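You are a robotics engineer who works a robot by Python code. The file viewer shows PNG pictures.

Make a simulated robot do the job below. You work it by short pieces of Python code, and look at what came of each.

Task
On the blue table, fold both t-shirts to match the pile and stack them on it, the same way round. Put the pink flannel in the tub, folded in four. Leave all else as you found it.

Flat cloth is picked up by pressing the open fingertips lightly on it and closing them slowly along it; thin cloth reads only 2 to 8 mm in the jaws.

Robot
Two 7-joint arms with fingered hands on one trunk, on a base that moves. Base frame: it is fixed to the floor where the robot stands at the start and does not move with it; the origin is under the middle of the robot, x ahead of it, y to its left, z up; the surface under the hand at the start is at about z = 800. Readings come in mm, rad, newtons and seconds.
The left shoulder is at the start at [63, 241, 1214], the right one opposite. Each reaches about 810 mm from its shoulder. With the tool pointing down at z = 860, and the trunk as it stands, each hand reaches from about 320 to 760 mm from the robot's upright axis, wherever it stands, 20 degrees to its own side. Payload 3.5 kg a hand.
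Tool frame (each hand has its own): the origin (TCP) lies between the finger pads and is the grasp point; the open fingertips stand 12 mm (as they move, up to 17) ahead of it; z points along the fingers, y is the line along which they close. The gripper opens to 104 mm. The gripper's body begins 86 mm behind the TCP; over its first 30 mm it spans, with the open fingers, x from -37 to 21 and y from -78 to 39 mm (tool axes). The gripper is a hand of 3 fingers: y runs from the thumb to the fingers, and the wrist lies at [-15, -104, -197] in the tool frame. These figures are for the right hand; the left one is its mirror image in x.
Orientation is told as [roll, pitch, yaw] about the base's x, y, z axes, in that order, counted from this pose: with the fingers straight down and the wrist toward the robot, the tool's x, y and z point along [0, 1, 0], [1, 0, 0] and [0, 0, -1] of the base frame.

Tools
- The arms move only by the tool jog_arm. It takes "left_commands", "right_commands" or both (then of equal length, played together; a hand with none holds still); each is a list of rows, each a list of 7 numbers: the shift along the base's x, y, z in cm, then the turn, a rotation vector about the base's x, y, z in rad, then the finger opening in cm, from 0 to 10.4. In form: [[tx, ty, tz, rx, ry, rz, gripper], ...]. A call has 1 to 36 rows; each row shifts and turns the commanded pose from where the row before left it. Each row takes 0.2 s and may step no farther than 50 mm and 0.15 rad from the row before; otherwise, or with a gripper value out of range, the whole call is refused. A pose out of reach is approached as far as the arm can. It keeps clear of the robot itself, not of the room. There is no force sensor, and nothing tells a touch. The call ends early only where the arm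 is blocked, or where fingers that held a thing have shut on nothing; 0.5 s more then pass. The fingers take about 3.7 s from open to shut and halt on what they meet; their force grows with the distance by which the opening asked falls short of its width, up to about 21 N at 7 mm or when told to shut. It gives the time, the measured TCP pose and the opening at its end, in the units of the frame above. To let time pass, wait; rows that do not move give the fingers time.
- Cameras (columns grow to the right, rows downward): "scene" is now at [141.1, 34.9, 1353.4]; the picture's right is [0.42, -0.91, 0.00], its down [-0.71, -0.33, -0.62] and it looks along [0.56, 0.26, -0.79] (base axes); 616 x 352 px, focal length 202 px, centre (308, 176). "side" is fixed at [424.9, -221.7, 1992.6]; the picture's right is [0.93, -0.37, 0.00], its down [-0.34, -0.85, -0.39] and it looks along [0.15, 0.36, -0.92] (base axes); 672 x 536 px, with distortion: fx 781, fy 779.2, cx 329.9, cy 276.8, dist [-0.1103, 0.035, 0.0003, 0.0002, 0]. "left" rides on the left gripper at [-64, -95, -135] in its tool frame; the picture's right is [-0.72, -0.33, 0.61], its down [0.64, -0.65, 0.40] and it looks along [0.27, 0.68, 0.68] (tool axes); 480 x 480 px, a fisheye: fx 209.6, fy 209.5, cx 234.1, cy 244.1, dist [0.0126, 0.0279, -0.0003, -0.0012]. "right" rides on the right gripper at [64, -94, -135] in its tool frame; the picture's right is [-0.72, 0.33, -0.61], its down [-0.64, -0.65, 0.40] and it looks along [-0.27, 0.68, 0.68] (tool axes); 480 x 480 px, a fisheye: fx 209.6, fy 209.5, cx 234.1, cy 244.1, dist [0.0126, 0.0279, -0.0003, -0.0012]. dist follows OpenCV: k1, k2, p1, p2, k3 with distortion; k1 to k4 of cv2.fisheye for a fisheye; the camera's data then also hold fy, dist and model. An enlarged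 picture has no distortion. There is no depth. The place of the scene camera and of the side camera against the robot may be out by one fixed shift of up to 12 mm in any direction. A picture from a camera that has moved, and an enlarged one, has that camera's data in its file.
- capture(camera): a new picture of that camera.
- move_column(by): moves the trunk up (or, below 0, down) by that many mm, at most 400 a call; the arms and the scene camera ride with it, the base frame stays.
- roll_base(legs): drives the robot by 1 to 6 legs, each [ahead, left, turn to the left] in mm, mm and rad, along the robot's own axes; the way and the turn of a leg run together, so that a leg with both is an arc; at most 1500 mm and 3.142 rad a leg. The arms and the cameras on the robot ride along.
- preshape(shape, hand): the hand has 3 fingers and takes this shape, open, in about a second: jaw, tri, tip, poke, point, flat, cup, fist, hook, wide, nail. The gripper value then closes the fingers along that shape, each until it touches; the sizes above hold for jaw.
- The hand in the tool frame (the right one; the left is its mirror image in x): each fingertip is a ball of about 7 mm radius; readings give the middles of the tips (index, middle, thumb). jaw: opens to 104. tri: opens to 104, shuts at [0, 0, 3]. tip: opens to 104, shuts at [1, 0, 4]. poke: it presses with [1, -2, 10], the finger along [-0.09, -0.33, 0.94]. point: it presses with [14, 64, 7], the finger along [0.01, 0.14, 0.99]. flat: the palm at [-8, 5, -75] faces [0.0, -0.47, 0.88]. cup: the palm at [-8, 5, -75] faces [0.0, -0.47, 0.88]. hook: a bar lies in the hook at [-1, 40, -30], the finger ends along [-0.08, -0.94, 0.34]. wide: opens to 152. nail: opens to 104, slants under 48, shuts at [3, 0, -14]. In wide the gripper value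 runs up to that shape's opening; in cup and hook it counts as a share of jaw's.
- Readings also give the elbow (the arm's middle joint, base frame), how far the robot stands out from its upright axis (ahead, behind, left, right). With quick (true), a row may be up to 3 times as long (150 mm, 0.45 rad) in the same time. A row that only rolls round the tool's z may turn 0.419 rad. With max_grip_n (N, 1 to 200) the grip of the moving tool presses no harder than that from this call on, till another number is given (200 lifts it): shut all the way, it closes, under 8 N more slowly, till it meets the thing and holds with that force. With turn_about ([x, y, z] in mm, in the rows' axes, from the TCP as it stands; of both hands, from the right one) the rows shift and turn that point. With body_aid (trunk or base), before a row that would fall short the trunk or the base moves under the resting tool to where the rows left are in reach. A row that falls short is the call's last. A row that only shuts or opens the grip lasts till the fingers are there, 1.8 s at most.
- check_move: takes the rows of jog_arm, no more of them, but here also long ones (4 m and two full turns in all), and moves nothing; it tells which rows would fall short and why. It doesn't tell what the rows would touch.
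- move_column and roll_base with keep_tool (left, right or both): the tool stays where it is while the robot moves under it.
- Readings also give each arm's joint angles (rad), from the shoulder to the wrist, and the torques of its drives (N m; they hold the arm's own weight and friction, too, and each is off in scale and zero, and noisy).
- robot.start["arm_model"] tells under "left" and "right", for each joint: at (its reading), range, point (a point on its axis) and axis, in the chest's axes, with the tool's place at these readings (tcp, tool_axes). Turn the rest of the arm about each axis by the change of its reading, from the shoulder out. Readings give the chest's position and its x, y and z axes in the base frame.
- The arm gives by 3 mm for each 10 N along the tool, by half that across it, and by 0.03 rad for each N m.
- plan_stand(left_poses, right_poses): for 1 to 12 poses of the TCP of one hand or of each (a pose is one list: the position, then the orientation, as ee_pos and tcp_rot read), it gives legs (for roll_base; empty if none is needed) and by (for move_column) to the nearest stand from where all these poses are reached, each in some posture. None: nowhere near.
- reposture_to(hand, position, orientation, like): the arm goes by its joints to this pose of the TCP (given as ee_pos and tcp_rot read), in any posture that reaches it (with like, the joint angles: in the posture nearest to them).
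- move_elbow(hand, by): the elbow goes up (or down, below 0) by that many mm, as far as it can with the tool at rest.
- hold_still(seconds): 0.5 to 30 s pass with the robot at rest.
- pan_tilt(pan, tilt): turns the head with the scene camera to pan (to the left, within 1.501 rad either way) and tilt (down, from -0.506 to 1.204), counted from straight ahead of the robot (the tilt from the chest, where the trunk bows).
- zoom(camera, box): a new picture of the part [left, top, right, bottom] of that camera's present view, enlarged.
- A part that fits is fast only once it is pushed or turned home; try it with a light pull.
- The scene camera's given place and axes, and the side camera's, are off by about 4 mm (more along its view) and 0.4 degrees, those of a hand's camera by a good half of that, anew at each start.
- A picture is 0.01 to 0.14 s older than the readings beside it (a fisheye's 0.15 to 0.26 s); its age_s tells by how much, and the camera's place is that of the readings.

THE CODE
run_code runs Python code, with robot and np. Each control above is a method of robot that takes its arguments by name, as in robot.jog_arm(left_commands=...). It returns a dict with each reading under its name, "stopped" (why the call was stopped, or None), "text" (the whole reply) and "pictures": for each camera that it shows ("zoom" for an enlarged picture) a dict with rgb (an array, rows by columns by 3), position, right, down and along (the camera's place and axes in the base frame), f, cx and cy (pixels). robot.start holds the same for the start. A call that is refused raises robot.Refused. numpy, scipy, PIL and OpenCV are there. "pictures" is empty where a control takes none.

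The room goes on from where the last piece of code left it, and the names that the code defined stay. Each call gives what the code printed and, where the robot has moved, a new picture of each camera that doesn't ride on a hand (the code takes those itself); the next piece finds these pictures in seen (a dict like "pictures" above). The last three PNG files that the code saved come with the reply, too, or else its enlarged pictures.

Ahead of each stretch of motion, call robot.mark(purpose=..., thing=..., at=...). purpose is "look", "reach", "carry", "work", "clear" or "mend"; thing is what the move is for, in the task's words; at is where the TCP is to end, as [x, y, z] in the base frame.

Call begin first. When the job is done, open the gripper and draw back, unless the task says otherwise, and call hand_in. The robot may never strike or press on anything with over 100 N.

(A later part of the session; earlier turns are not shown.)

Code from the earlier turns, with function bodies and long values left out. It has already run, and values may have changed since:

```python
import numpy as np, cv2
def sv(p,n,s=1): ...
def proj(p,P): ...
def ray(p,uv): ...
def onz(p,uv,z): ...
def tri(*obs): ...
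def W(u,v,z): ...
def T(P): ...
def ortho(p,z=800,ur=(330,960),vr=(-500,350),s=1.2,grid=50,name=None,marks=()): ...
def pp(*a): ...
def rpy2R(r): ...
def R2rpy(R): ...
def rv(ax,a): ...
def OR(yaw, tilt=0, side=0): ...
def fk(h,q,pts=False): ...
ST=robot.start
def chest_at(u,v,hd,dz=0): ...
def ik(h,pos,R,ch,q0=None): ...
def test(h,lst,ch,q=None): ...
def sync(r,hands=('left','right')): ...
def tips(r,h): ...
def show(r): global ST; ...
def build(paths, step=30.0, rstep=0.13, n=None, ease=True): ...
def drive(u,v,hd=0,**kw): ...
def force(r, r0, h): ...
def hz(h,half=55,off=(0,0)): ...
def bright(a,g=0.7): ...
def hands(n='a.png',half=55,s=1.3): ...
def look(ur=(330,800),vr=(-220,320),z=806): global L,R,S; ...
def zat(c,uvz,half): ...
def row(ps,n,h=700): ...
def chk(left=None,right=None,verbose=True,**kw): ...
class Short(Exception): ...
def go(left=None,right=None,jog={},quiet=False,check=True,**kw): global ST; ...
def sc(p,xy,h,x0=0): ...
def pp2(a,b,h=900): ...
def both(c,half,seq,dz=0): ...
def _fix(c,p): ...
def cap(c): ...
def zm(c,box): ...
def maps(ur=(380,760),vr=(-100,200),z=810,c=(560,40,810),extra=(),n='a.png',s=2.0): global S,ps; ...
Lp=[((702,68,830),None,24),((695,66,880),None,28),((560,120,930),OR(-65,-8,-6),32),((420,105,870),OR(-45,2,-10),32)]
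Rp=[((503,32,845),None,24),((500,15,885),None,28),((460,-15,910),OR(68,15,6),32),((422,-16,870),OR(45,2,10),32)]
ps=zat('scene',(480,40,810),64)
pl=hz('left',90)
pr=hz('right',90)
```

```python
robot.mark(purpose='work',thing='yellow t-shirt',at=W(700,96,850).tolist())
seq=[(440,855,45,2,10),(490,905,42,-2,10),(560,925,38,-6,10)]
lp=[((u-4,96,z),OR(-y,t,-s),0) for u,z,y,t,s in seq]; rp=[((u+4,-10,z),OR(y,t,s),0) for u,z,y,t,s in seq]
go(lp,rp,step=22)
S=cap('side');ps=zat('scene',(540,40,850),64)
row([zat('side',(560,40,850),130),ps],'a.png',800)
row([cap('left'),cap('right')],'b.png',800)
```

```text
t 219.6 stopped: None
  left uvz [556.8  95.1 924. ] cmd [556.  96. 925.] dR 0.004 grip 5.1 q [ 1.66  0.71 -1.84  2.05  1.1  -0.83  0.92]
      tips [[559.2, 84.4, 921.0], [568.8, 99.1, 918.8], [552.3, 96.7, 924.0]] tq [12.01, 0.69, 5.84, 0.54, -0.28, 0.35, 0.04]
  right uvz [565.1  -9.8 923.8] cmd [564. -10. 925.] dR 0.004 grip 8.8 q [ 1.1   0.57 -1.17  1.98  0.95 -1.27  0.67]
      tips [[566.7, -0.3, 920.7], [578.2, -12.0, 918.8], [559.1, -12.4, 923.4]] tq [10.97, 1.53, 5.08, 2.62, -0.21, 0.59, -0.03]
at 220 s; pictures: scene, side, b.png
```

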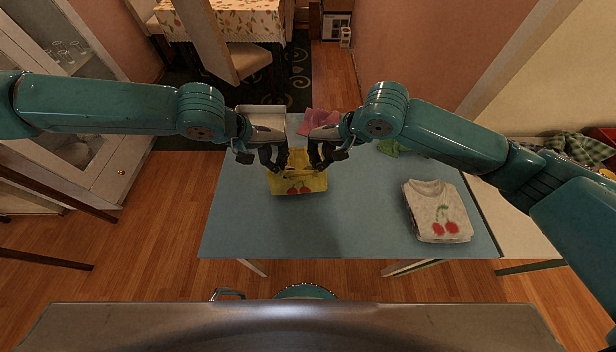

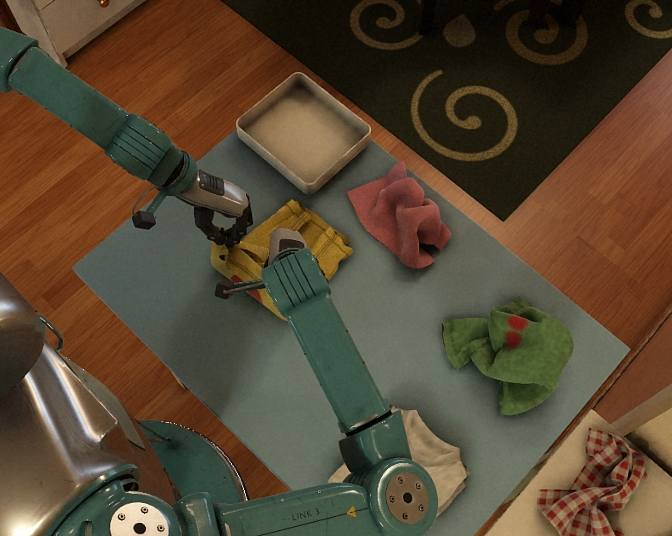

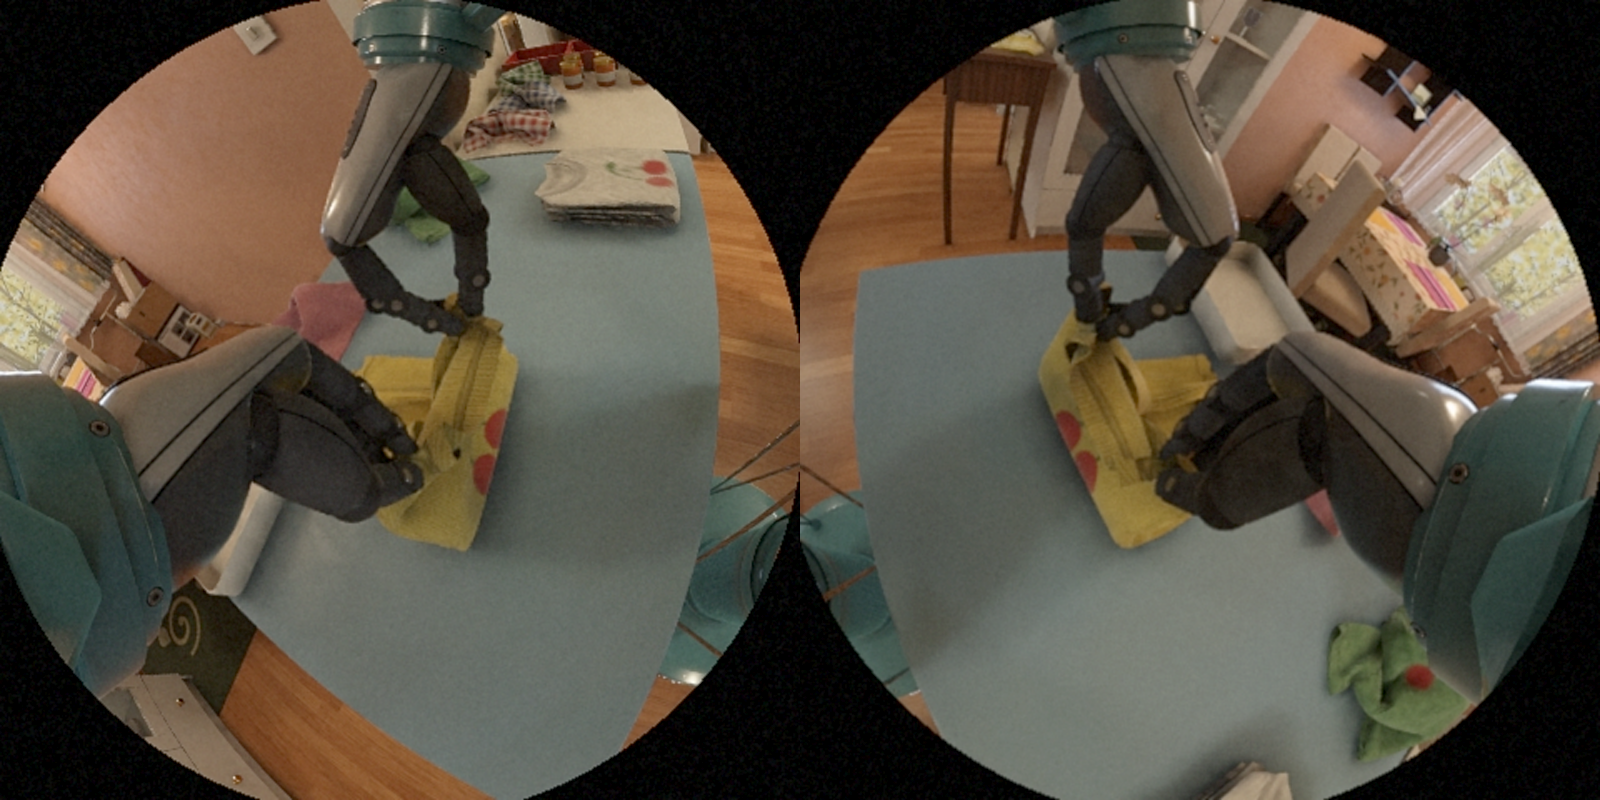

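```python
seq=[(630,905,35,-12,10),(672,868,32,-17,10),(688,848,30,-20,10)]
lp=[((u-4,96,z),OR(-y,t,-s),0) for u,z,y,t,s in seq]; rp=[((u+4,-10,z),OR(y,t,s),0) for u,z,y,t,s in seq]
go(lp,rp,step=22)
maps(ur=(480,790),vr=(-100,200),z=815,c=(640,40,810))
row([cap('left'),cap('right')],'b.png',800)
```

```text
t 222.3 stopped: None
  left uvz [683.7  95.2 846.2] cmd [684.  96. 848.] dR 0.006 grip 5.1 q [ 1.51  0.29 -1.79  1.09  1.59 -0.92  0.36]
      tips [[686.8, 85.4, 841.2], [693.7, 101.5, 839.4], [679.2, 96.0, 847.3]] tq [16.99, 0.59, 4.4, -0.15, -0.01, 0.32, 0.02]
  right uvz [692.7  -9.8 846.8] cmd [692. -10. 848.] dR 0.003 grip 8.6 q [ 1.23  0.17 -1.2   0.98  1.12 -1.21  0.28]
      tips [[694.8, -1.1, 842.1], [704.1, -14.6, 839.8], [686.4, -11.5, 848.0]] tq [14.67, 0.13, 3.93, 2.57, 0.02, 0.43, -0.03]
at 223 s; pictures: scene, side, a.png, b.png
```

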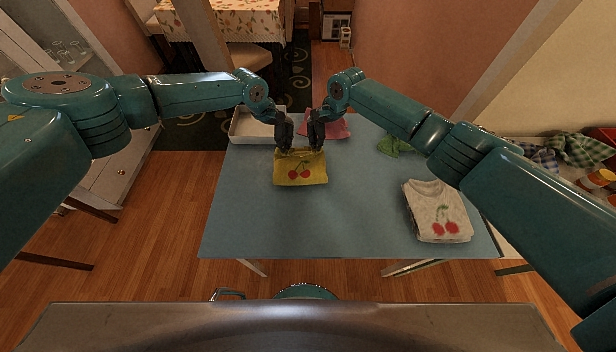

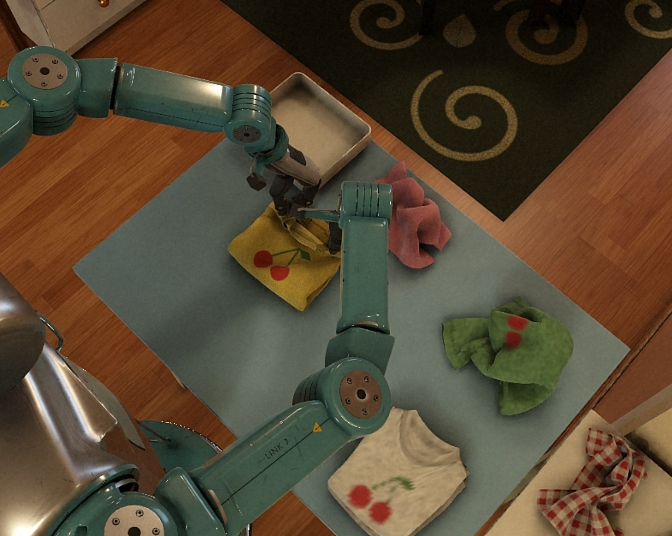

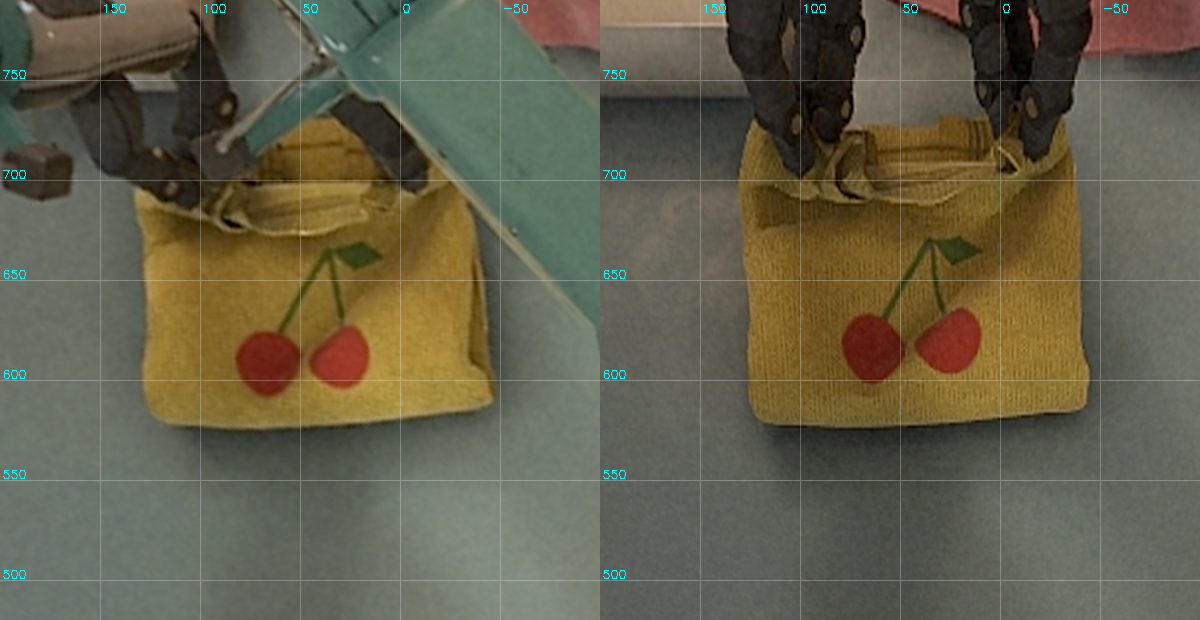

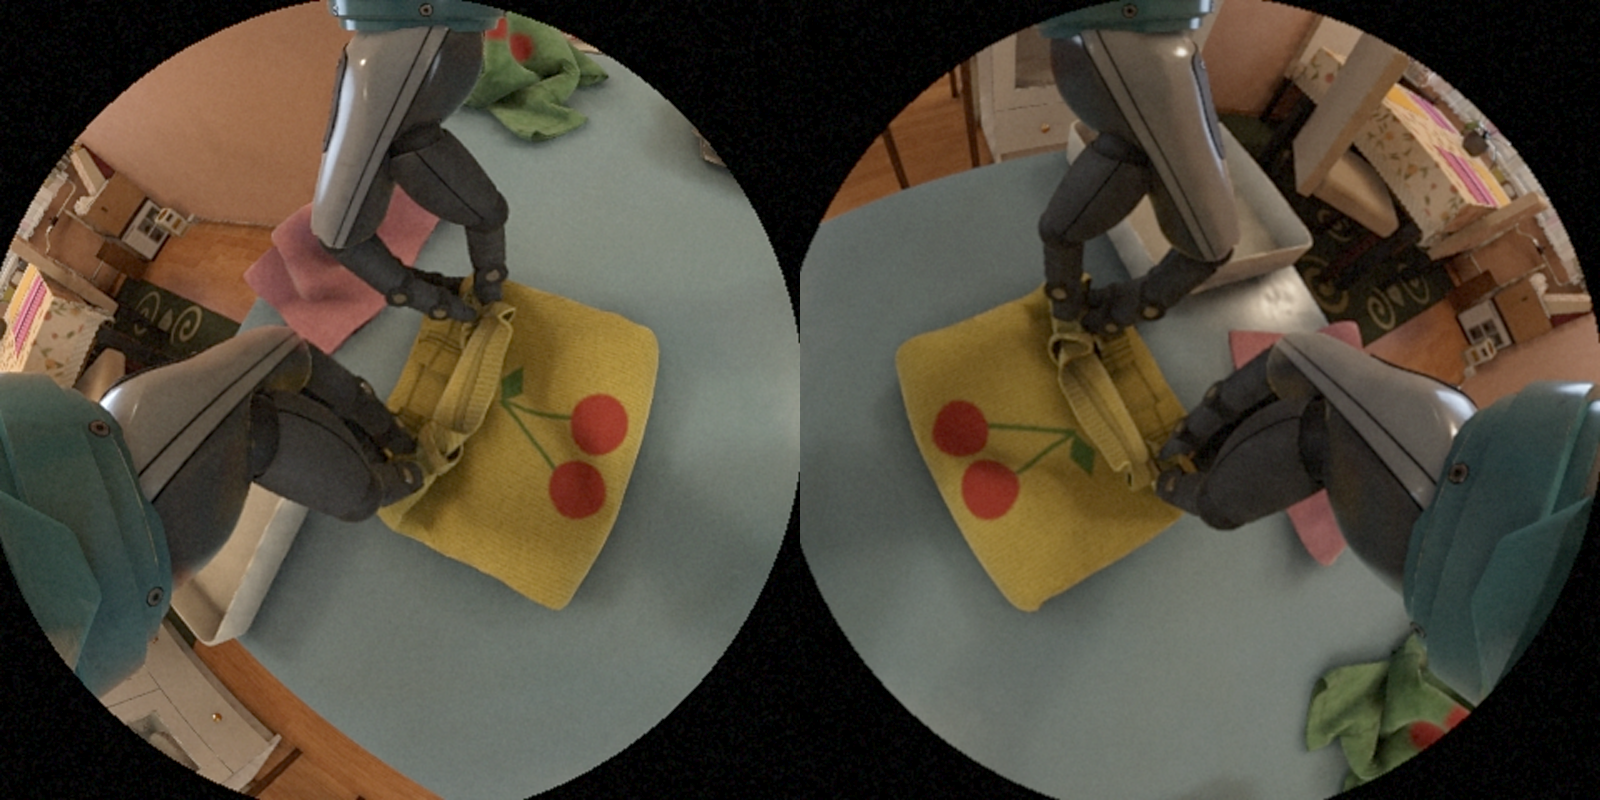

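```python
pp_=zat('scene',(500,-335,829),60); ps=zat('scene',(640,40,820),50)
a=ortho(pp_,z=829,ur=(390,620),vr=(-435,-235),s=3,grid=25)
b=ortho(ps,z=825,ur=(555,785),vr=(-60,140),s=3,grid=25)
c=ortho(cap('left'),z=825,ur=(555,785),vr=(-60,140),s=3,grid=25)
sv(np.hstack([a,b,c]),'a.png')
pl=cap('left');pr=cap('right')
for a,b in (((600,423),(990,490)),((577,490),(960,428)),((502,402),(1077,432)),((558,608),(900,350)),((655,335),(1030,610))): pp2(a,b,800)
```

```text
[605.4  26.  830.6] [0.4 0.4]
[602.7  62.5 828.9] [0. 0.]
[660.8  35.2 819.3] [0.3 0.3]
[582.4 120.2 829.6] [0.6 0.6]
[591.8 -38.3 826.4] [0.7 0.7]
at 223 s; pictures: a.png
```

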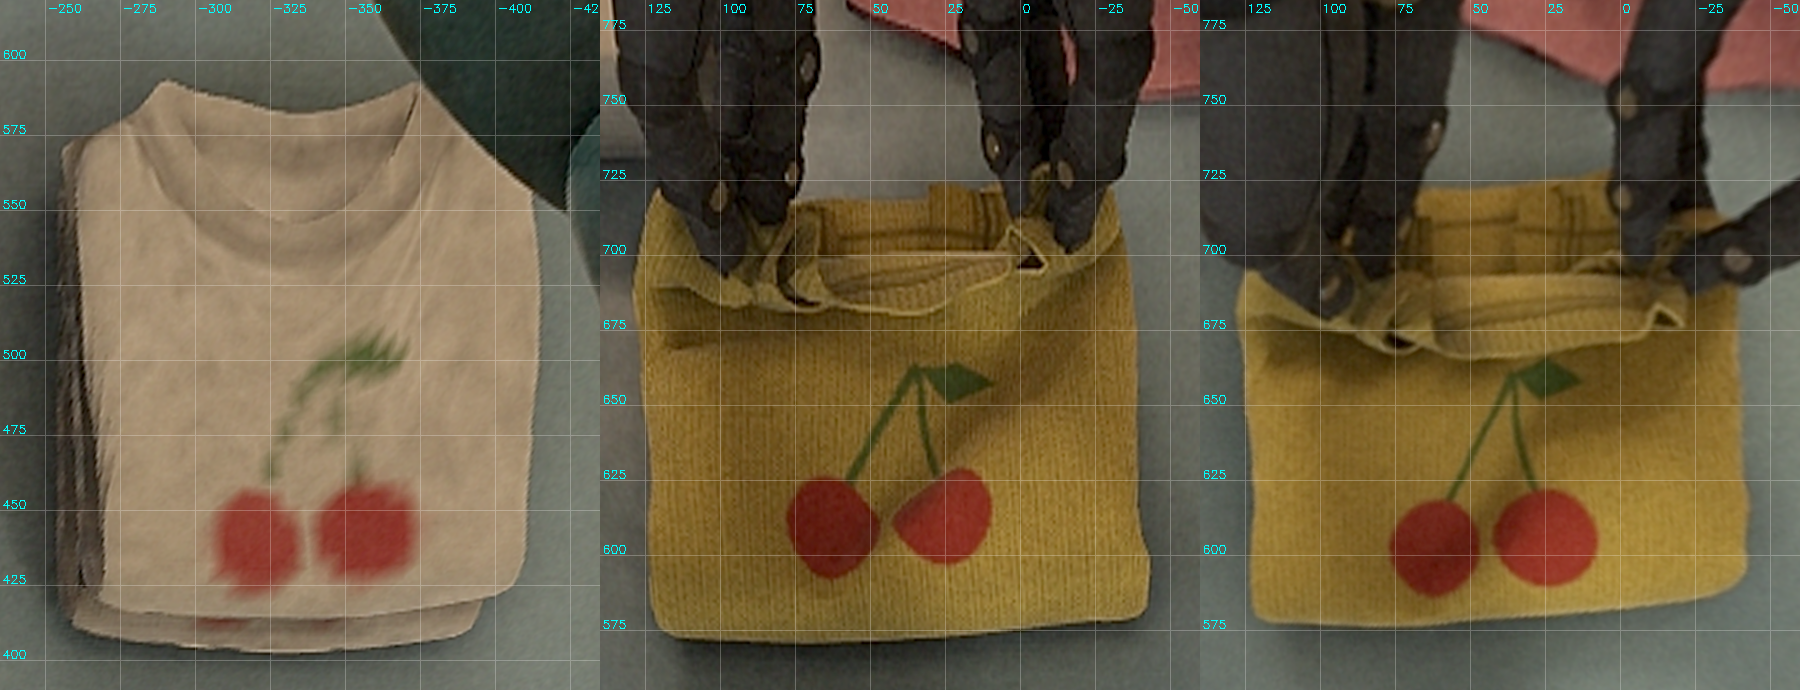

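```python
seq=[(698,838,30,-23,10),(706,829,30,-25,10)]
lp=[((u-4,98,z),OR(-y,t,-s),0) for u,z,y,t,s in seq]; rp=[((u+4,-11,z),OR(y,t,s),0) for u,z,y,t,s in seq]
go(lp,rp,step=12,quiet=True)
robot.mark(purpose='clear',thing='yellow t-shirt',at=W(712,98,832).tolist())
go([((708,98,831),None,22)],[((716,-11,831),None,22)],n=5,ease=False)
maps(ur=(540,790),vr=(-100,200),z=820,c=(640,40,810))
hands('b.png',70,1.0)
```

```text
t 225.8 stopped: None
  left uvz [708.   97.2 829.5] cmd [708.  98. 831.] dR 0.006 grip 22.2 q [ 1.44  0.08 -1.73  0.63  1.71 -1.05  0.08]
      tips [[717.3, 84.4, 819.5], [724.2, 98.9, 817.1], [692.4, 104.8, 834.5]] tq [17.46, -0.28, 3.05, -0.04, 0.12, 0.17, 0.01]
  right uvz [716.6 -10.5 829.9] cmd [716. -11. 831.] dR 0.004 grip 18.7 q [ 1.36 -0.18 -1.19  0.2   1.26 -1.14 -0.12]
      tips [[726.4, 3.2, 819.9], [733.8, -11.9, 817.0], [700.7, -18.3, 834.9]] tq [15.69, -0.53, 1.2, 2.4, 0.14, 0.24, -0.03]
at 227 s; pictures: scene, side, a.png, b.png
```

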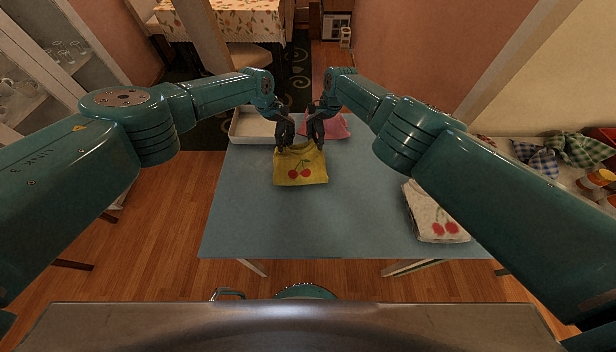

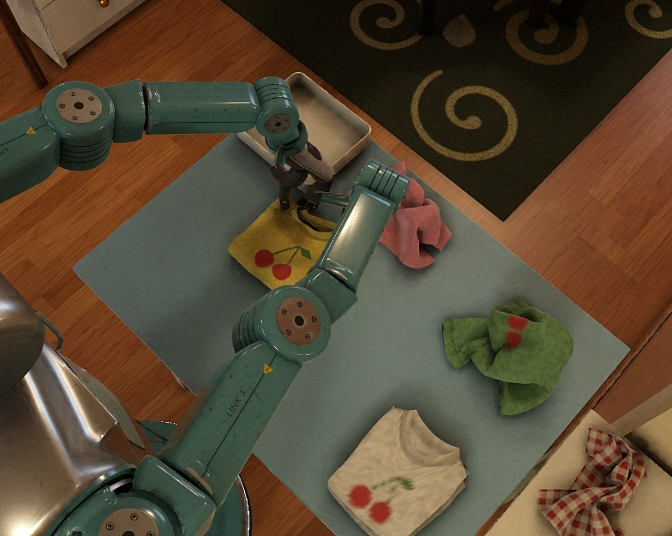

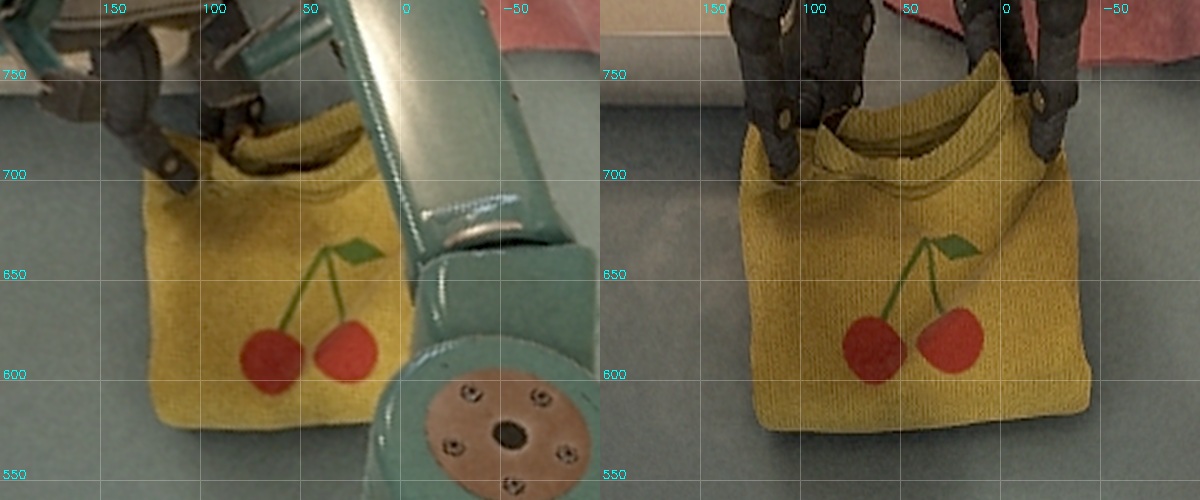

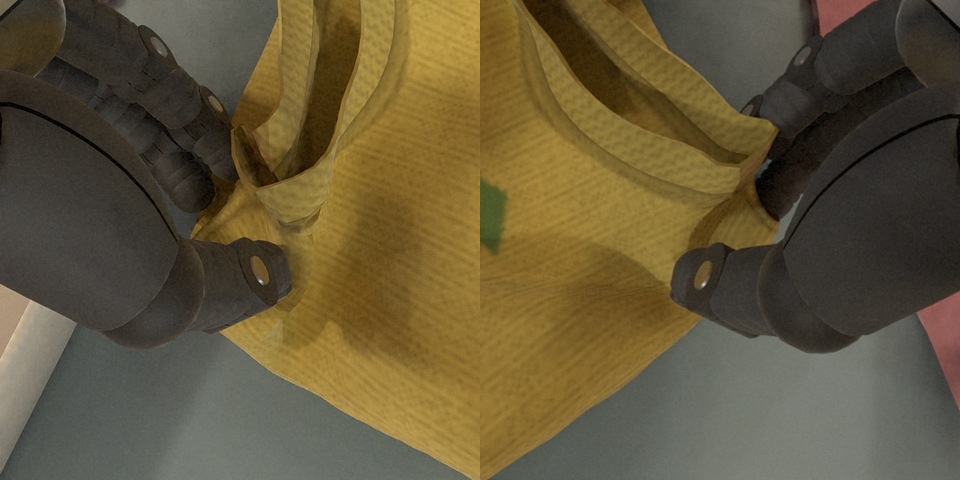

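```python
robot.mark(purpose='clear',thing='yellow t-shirt',at=W(700,115,880).tolist())
lp=[((720,94,835),OR(-32,-17,-10),24),((722,94,862),OR(-38,-10,-8),28),((695,118,885),OR(-75,10,0),42)]
rp=[((729,-11,835),OR(32,-17,10),24),((730,-12,862),OR(38,-10,8),28),((695,-32,885),OR(75,10,0),42)]
go(lp,rp,step=15)
maps(ur=(540,790),vr=(-100,200),z=820,c=(640,40,810),s=2.5)
pl=cap('left');pr=cap('right');row([pl,pr],'b.png',900)
```

```text
t 229.3 stopped: None
  left uvz [695.8 117.8 883.8] cmd [695. 118. 885.] dR 0.003 grip 41.8 q [ 1.31  0.55 -1.42  1.23  1.92 -0.81 -0.94]
      tips [[697.5, 88.7, 884.6], [713.3, 93.2, 884.2], [688.1, 144.9, 875.3]] tq [14.63, 0.6, 5.52, 0.78, 0.52, 0.35, -0.01]
  right uvz [696.1 -31.4 884.1] cmd [695. -32. 885.] dR 0.009 grip 39.6 q [ 1.13  0.44 -1.11  1.22  1.61 -0.94 -0.84]
      tips [[697.9, -2.3, 884.9], [713.6, -6.5, 885.0], [688.8, -58.6, 875.7]] tq [14.11, 0.65, 4.91, 2.35, 0.51, 0.4, -0.03]
at 229 s; pictures: scene, side, a.png, b.png
```

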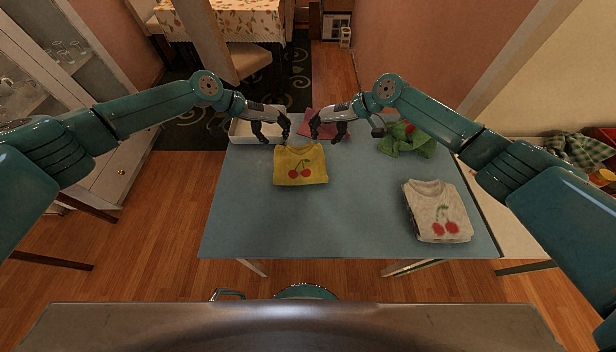

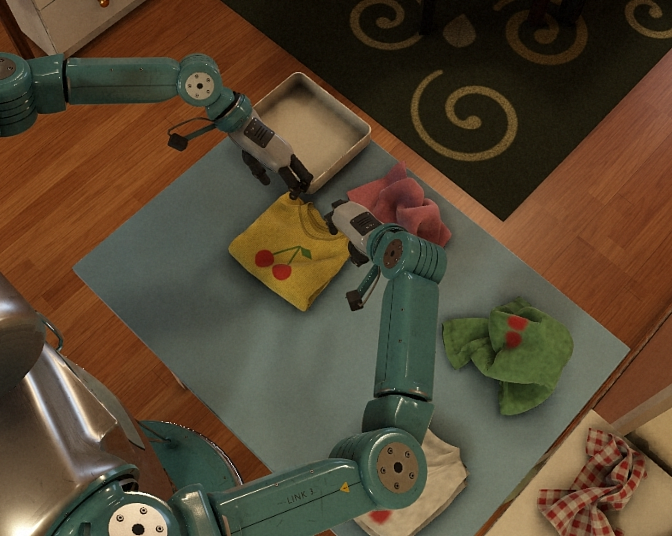

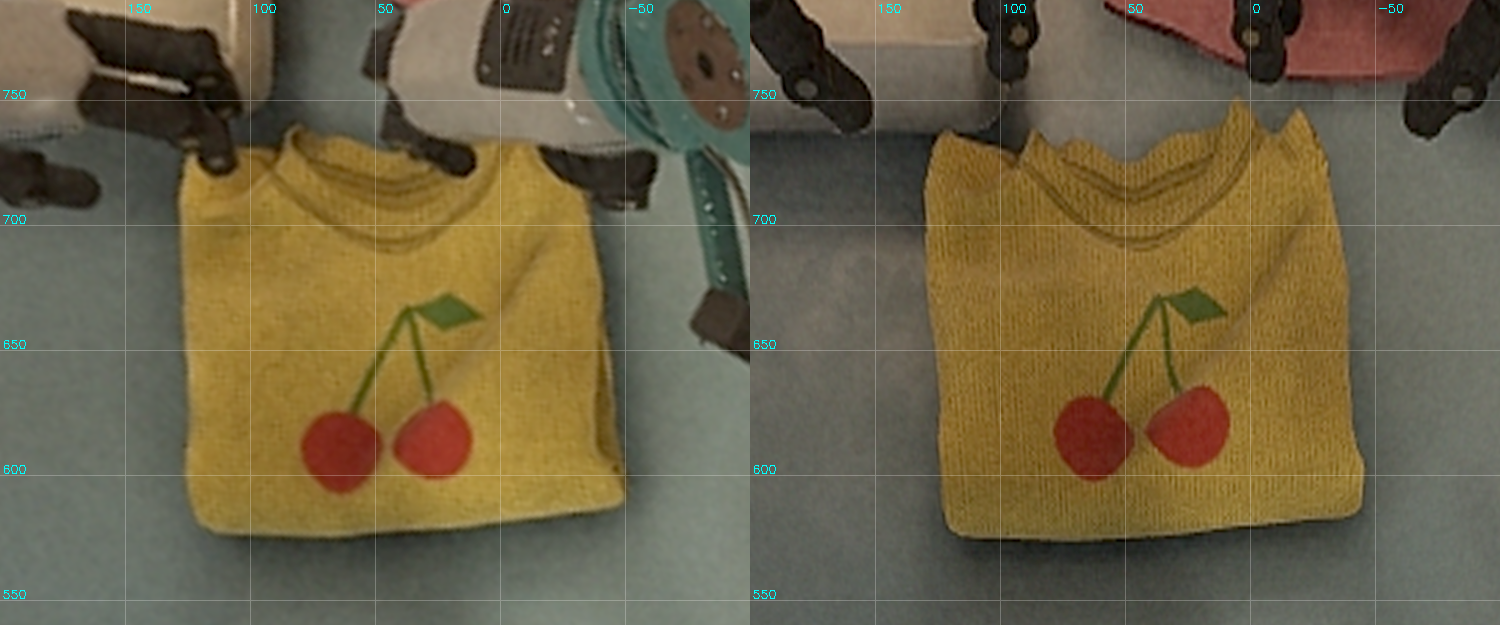

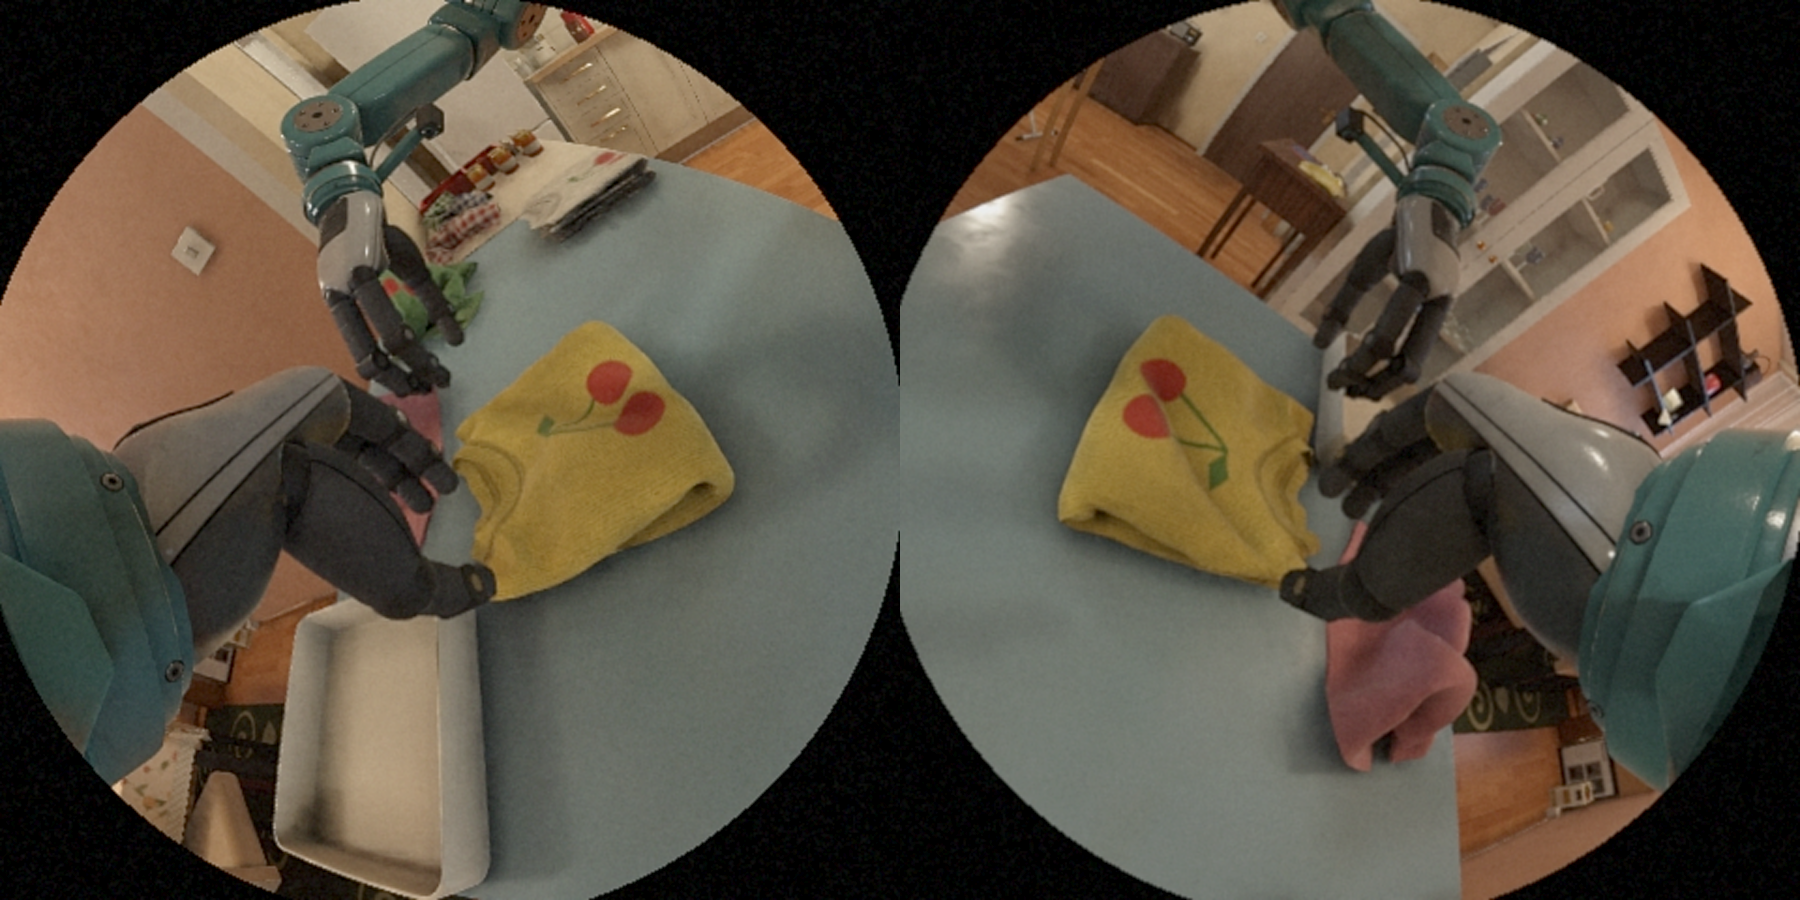

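```python
print({k:v for k,v in ST.items() if 'stand' in k or 'ahead' in k or 'robot' in k})
for bv in (-240,-300):
    ch=chest_at(128,bv,0); print('base v',bv)
    seq=[(560,975,80,15,0),(440,975,80,20,-25),(440,950,80,20,-25),(490,900,80,20,-15),(525,850,80,20,0)]
    test('left',[(u,-288,z,-y,t,-s) for u,z,y,t,s in seq],ch,np.array(ST['left_joint angles']))
    test('right',[(u,-382,z,y,t,s) for u,z,y,t,s in seq],ch,np.array(ST['right_joint angles']))
for s in (25,-25): print(s,T(OR(80,20,s)[:,2]*100).round(), T(OR(-80,20,-s)[:,2]*100).round())
```

```text
{'robot x, y, heading': [106.8, 77.1, 0.421], 'stands out': [610.0, 240.0, 440.0, 420.0]}
base v -240
left (560, -288, 975, -80, 15, 0) [ 1.22  0.5  -1.25  1.88  1.32 -0.86 -0.15] err 0.0 0.000 margin 0.63 elbow [ 444.  120. 1096.]
left (440, -288, 975, -80, 20, 25) [ 0.98  0.49 -1.46  2.49  0.18 -1.17  0.42] err 9.5 0.007 margin 0.02 elbow [ 407.  117. 1034.]
left (440, -288, 950, -80, 20, 25) [ 0.76  0.51 -1.36  2.49  0.12 -1.14  0.26] err 0.0 0.000 margin 0.03 elbow [362. 122. 995.]
left (490, -288, 900, -80, 20, 15) [ 0.76  0.55 -1.24  2.2   0.5  -0.82  0.06] err 0.0 0.000 margin 0.32 elbow [ 361.  136. 1002.]
left (525, -288, 850, -80, 20, 0) [ 0.76  0.49 -1.14  1.81  1.15 -0.71 -0.45] err 0.0 0.000 margin 0.70 elbow [369. 119. 998.]
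right (560, -382, 975, 80, 15, 0) [ 0.92  0.97 -0.86  1.97  1.74 -1.01 -0.69] err 0.0 0.000 margin 0.54 elbow [ 341. -717. 1096.]
right (440, -382, 975, 80, 20, -25) [-0.14  0.52  0.12  2.49  1.29 -1.23 -1.  ] err 35.9 0.082 margin 0.02 elbow [ 154. -634.  955.]
right (440, -382, 950, 80, 20, -25) [-0.22  0.41  0.13  2.49  1.22 -1.25 -1.11] err 26.5 0.058 margin 0.02 elbow [ 127. -605.  945.]
right (490, -382, 900, 80, 20, -15) [-0.01  0.72 -0.18  2.29  1.27 -1.01 -0.92] err 0.0 0.000 margin 0.22 elbow [ 191. -675.  981.]
right (525, -382, 850, 80, 20, 0) [ 0.3   0.73 -0.44  1.87  1.55 -1.07 -1.04] err 0.0 0.000 margin 0.64 elbow [ 260. -672.  989.]
base v -300
left (560, -288, 975, -80, 15, 0) [ 1.19  0.68 -1.21  1.96  1.45 -0.85 -0.29] err 0.0 0.000 margin 0.56 elbow [ 418.  109. 1102.]
left (440, -288, 975, -80, 20, 25) [ 1.2   0.76 -1.64  2.49  0.21 -0.84  0.56] err 36.5 0.045 margin 0.02 elbow [ 401.  129. 1101.]
left (440, -288, 950, -80, 20, 25) [ 1.15  0.78 -1.71  2.49  0.05 -0.84  0.61] err 24.9 0.027 margin 0.02 elbow [ 391.  132. 1089.]
left (490, -288, 900, -80, 20, 15) [ 0.96  0.81 -1.45  2.28  0.5  -0.61  0.21] err 0.0 0.000 margin 0.24 elbow [ 364.  140. 1064.]
left (525, -288, 850, -80, 20, 0) [ 0.8   0.68 -1.18  1.88  1.35 -0.63 -0.58] err 0.0 0.000 margin 0.64 elbow [ 357.  110. 1025.]
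right (560, -382, 975, 80, 15, 0) [ 1.02  0.83 -0.99  1.99  1.59 -0.96 -0.5 ] err 0.0 0.000 margin 0.52 elbow [ 375. -748. 1089.]
right (440, -382, 975, 80, 20, -25) [-0.    0.3  -0.13  2.49  0.97 -1.35 -0.91] err 44.3 0.086 margin 0.02 elbow [ 185. -624.  923.]
right (440, -382, 950, 80, 20, -25) [-0.13  0.22 -0.11  2.49  0.92 -1.32 -1.04] err 33.9 0.061 margin 0.02 elbow [ 148. -603.  921.]
right (490, -382, 900, 80, 20, -15) [ 0.11  0.58 -0.37  2.31  1.02 -1.05 -0.75] err 0.0 0.000 margin 0.20 elbow [ 215. -698.  956.]
right (525, -382, 850, 80, 20, 0) [ 0.38  0.63 -0.58  1.9   1.39 -1.02 -0.89] err 0.0 0.000 margin 0.61 elbow [ 281. -705.  975.]
25 [-36.  38. -85.] [-36. -38. -85.]
-25 [ 47.  23. -85.] [ 47. -23. -85.]
at 229 s; pictures: none, as the robot has not moved
```

```python
robot.mark(purpose='reach',thing='yellow t-shirt',at=W(690,110,815).tolist())
lp=[((690,111,840),OR(-85,8,0),44),((690,111,815),OR(-85,8,0),44)]
rp=[((690,-19,840),OR(85,8,0),44),((690,-19,815),OR(85,8,0),44)]
go(lp,rp,step=16)
hands('a.png',75,1.1)
```

```text
t 231.2 stopped: None
  left uvz [690.3 110.3 815.9] cmd [690. 111. 815.] dR 0.005 grip 43.8 q [ 1.21  0.37 -1.38  0.89  2.   -0.94 -1.32]
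      tips [[687.1, 80.2, 815.6], [703.7, 82.5, 816.1], [686.8, 139.5, 808.3]] tq [13.24, -0.01, 2.67, 0.65, 0.05, 0.05, -0.05]
  right uvz [690.7 -18.4 816.5] cmd [690. -19. 815.] dR 0.007 grip 41.6 q [ 1.1   0.26 -1.09  0.86  1.69 -1.03 -1.23]
      tips [[687.5, 10.5, 816.2], [703.6, 9.1, 816.3], [687.8, -47.6, 809.2]] tq [12.23, -0.03, 2.04, 2.02, 0.05, 0.17, -0.06]
at 232 s; pictures: scene, side, a.png
```

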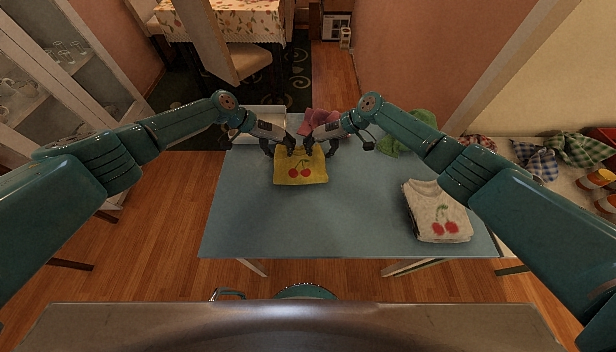

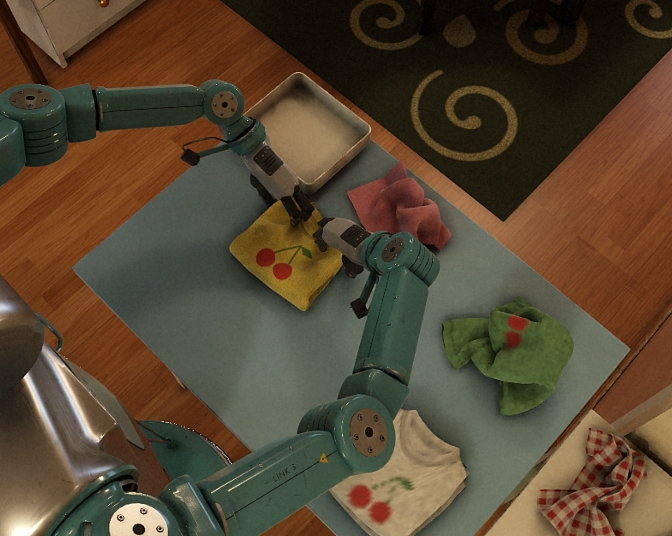

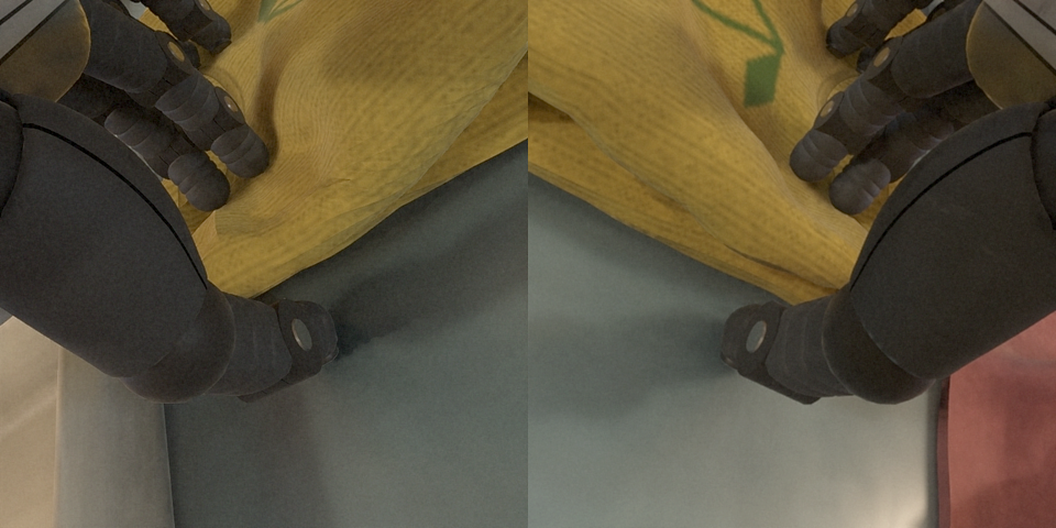

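```python
go([((690,103,813),None,22),((690,96,812),None,0)],[((690,-11,813),None,22),((690,-4,812),None,0)],n=10,ease=False,jog=dict(max_grip_n=12))
hands('a.png',75,1.1)
sv(bright(zat('scene',(660,45,820),36)['rgb']),'b.png',1.2)
```

```text
t 234.5 stopped: None
  left uvz [691.   94.9 814.9] cmd [690.  96. 812.] dR 0.007 grip 15.2 q [ 1.21  0.34 -1.38  0.87  1.99 -0.93 -1.31]
      tips [[685.7, 83.4, 815.1], [703.0, 83.8, 814.7], [689.5, 102.3, 812.6]] tq [11.83, 0.28, 1.75, 0.91, -0.11, -0.11, 0.0]
  right uvz [691.6  -3.  815. ] cmd [690.  -4. 812.] dR 0.013 grip 13.2 q [ 1.1   0.22 -1.09  0.83  1.68 -1.02 -1.23]
      tips [[686.1, 8.7, 813.5], [703.2, 8.4, 814.2], [689.8, -8.5, 813.7]] tq [10.65, 0.78, 1.41, 1.76, -0.18, -0.23, -0.06]
at 235 s; pictures: scene, side, a.png, b.png
```

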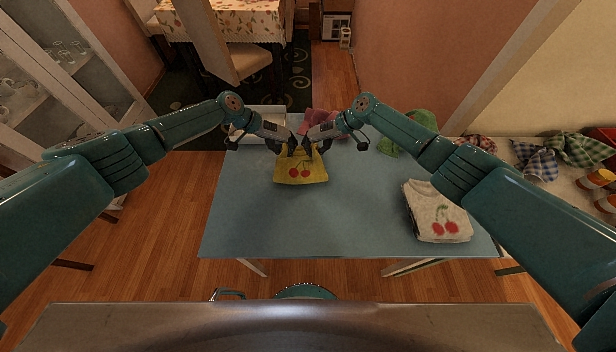

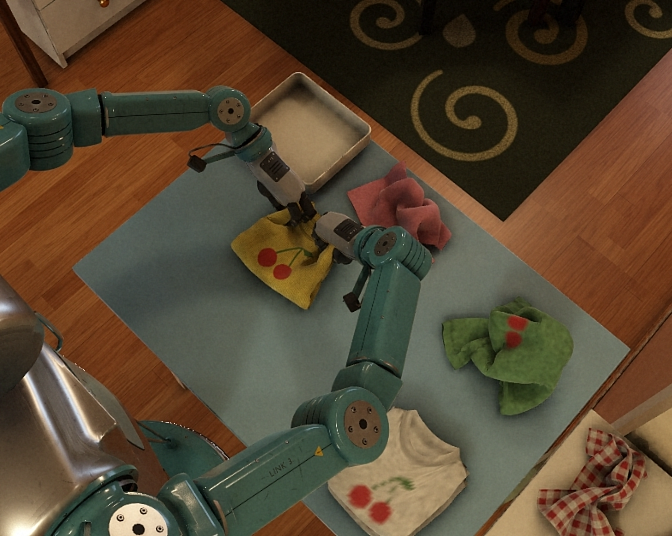

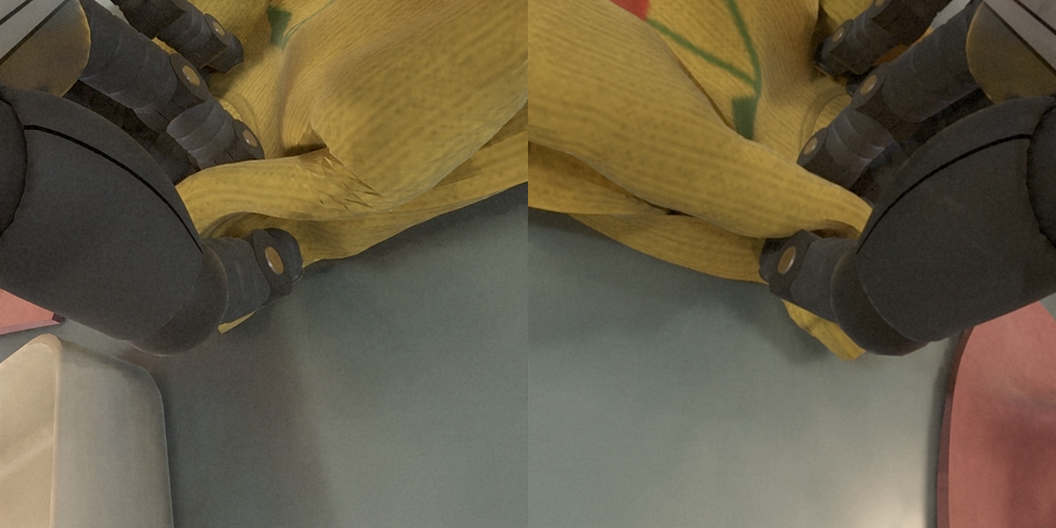

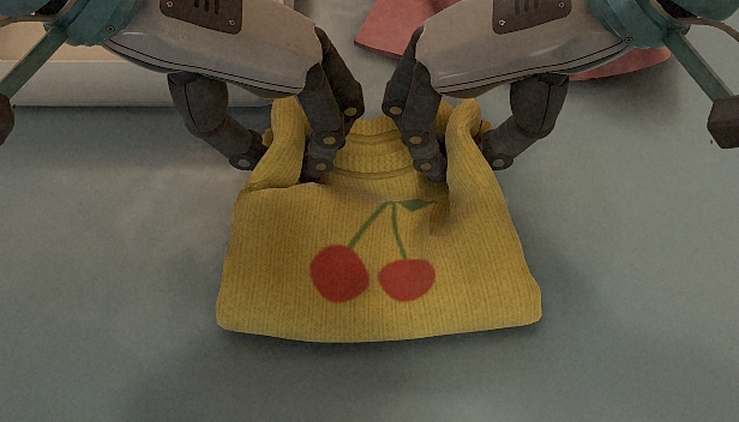

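```python
robot.mark(purpose='carry',thing='yellow t-shirt',at=W(650,46,880).tolist())
go([((688,96,828),OR(-85,10,3),0),((682,96,848),OR(-85,14,8),0)],[((688,-4,828),OR(85,10,-3),0),((682,-4,848),OR(85,14,-8),0)],step=12)
hands('a.png',75,1.1)
sv(bright(zat('scene',(660,45,830),36)['rgb']),'b.png',1.2)
```

```text
t 237.1 stopped: None
  left uvz [682.5  95.8 846.1] cmd [682.  96. 848.] dR 0.007 grip 13.9 q [ 1.19  0.53 -1.39  1.23  1.96 -0.72 -1.24]
      tips [[678.3, 83.9, 844.8], [694.6, 85.2, 848.5], [681.0, 103.0, 843.8]] tq [14.77, 0.57, 5.66, 1.42, 0.61, 0.18, -0.05]
  right uvz [683.4  -3.5 847.2] cmd [682.  -4. 848.] dR 0.004 grip 9.5 q [ 1.04  0.4  -1.09  1.2   1.64 -0.86 -1.12]
      tips [[678.3, 8.5, 845.9], [695.7, 6.8, 847.1], [681.7, -8.8, 845.3]] tq [13.77, 0.4, 4.9, 2.78, 0.62, 0.34, -0.08]
at 238 s; pictures: scene, side, a.png, b.png
```

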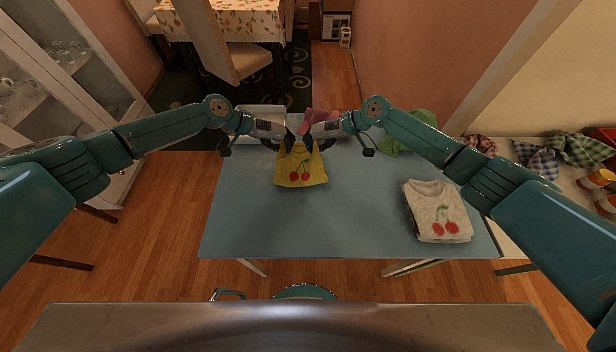

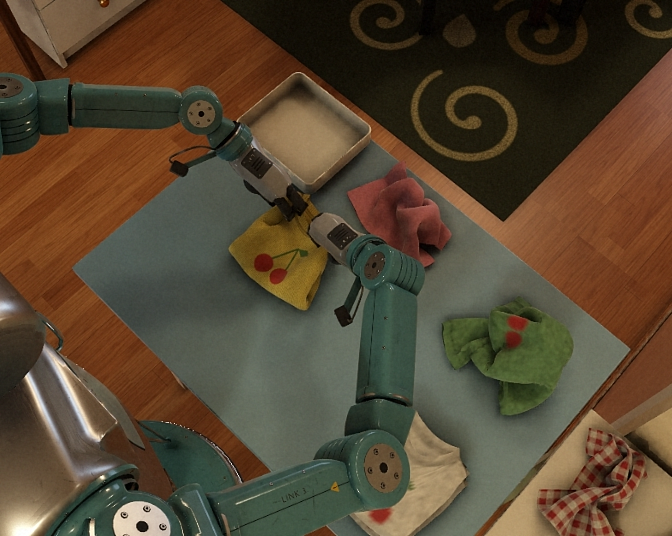

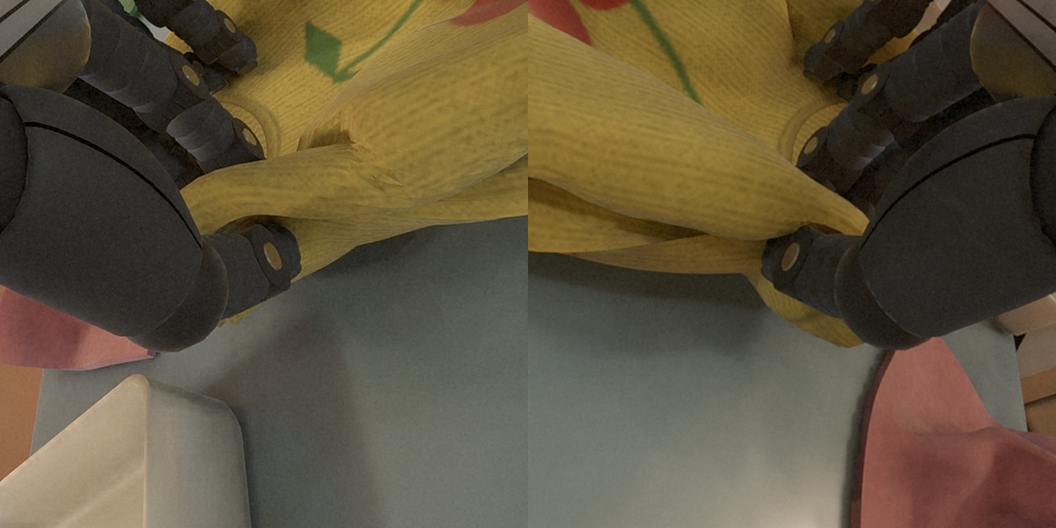

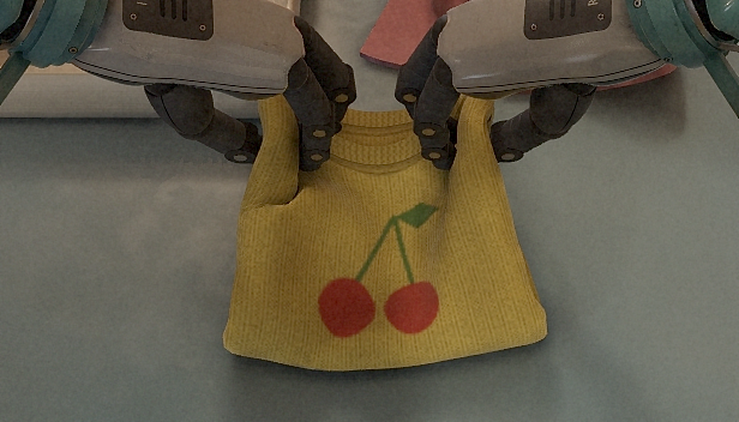

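```python
robot.mark(purpose='carry',thing='yellow t-shirt',at=W(560,46,965).tolist())
seq=[(655,895,84,18,-16),(610,940,82,20,-24),(570,965,80,20,-28)]
go([((u,96,z),OR(-y,t,-s),0) for u,z,y,t,s in seq],[((u,-4,z),OR(y,t,s),0) for u,z,y,t,s in seq],step=20)
row([cap('left'),cap('right')],'a.png',800)
sv(bright(zat('scene',(570,45,900),50)['rgb']),'b.png',1.2)
```

```text
t 240.2 stopped: None
  left uvz [570.7  96.2 963.8] cmd [570.  96. 965.] dR 0.003 grip 9.7 q [ 1.04  0.95 -1.28  2.27  0.64 -0.58  0.03]
      tips [[569.8, 83.6, 961.6], [582.9, 89.8, 969.1], [569.0, 102.9, 960.5]] tq [9.59, 2.94, 5.18, 1.78, -0.09, 0.67, -0.01]
  right uvz [571.   -3.8 964.5] cmd [570.  -4. 965.] dR 0.004 grip 8.1 q [ 0.78  0.72 -0.98  2.24  0.67 -0.82 -0.17]
      tips [[569.1, 9.1, 962.5], [584.2, 3.9, 969.5], [569.2, -8.6, 961.6]] tq [9.42, 2.89, 4.51, 2.84, -0.06, 0.8, -0.05]
at 241 s; pictures: scene, side, a.png, b.png
```

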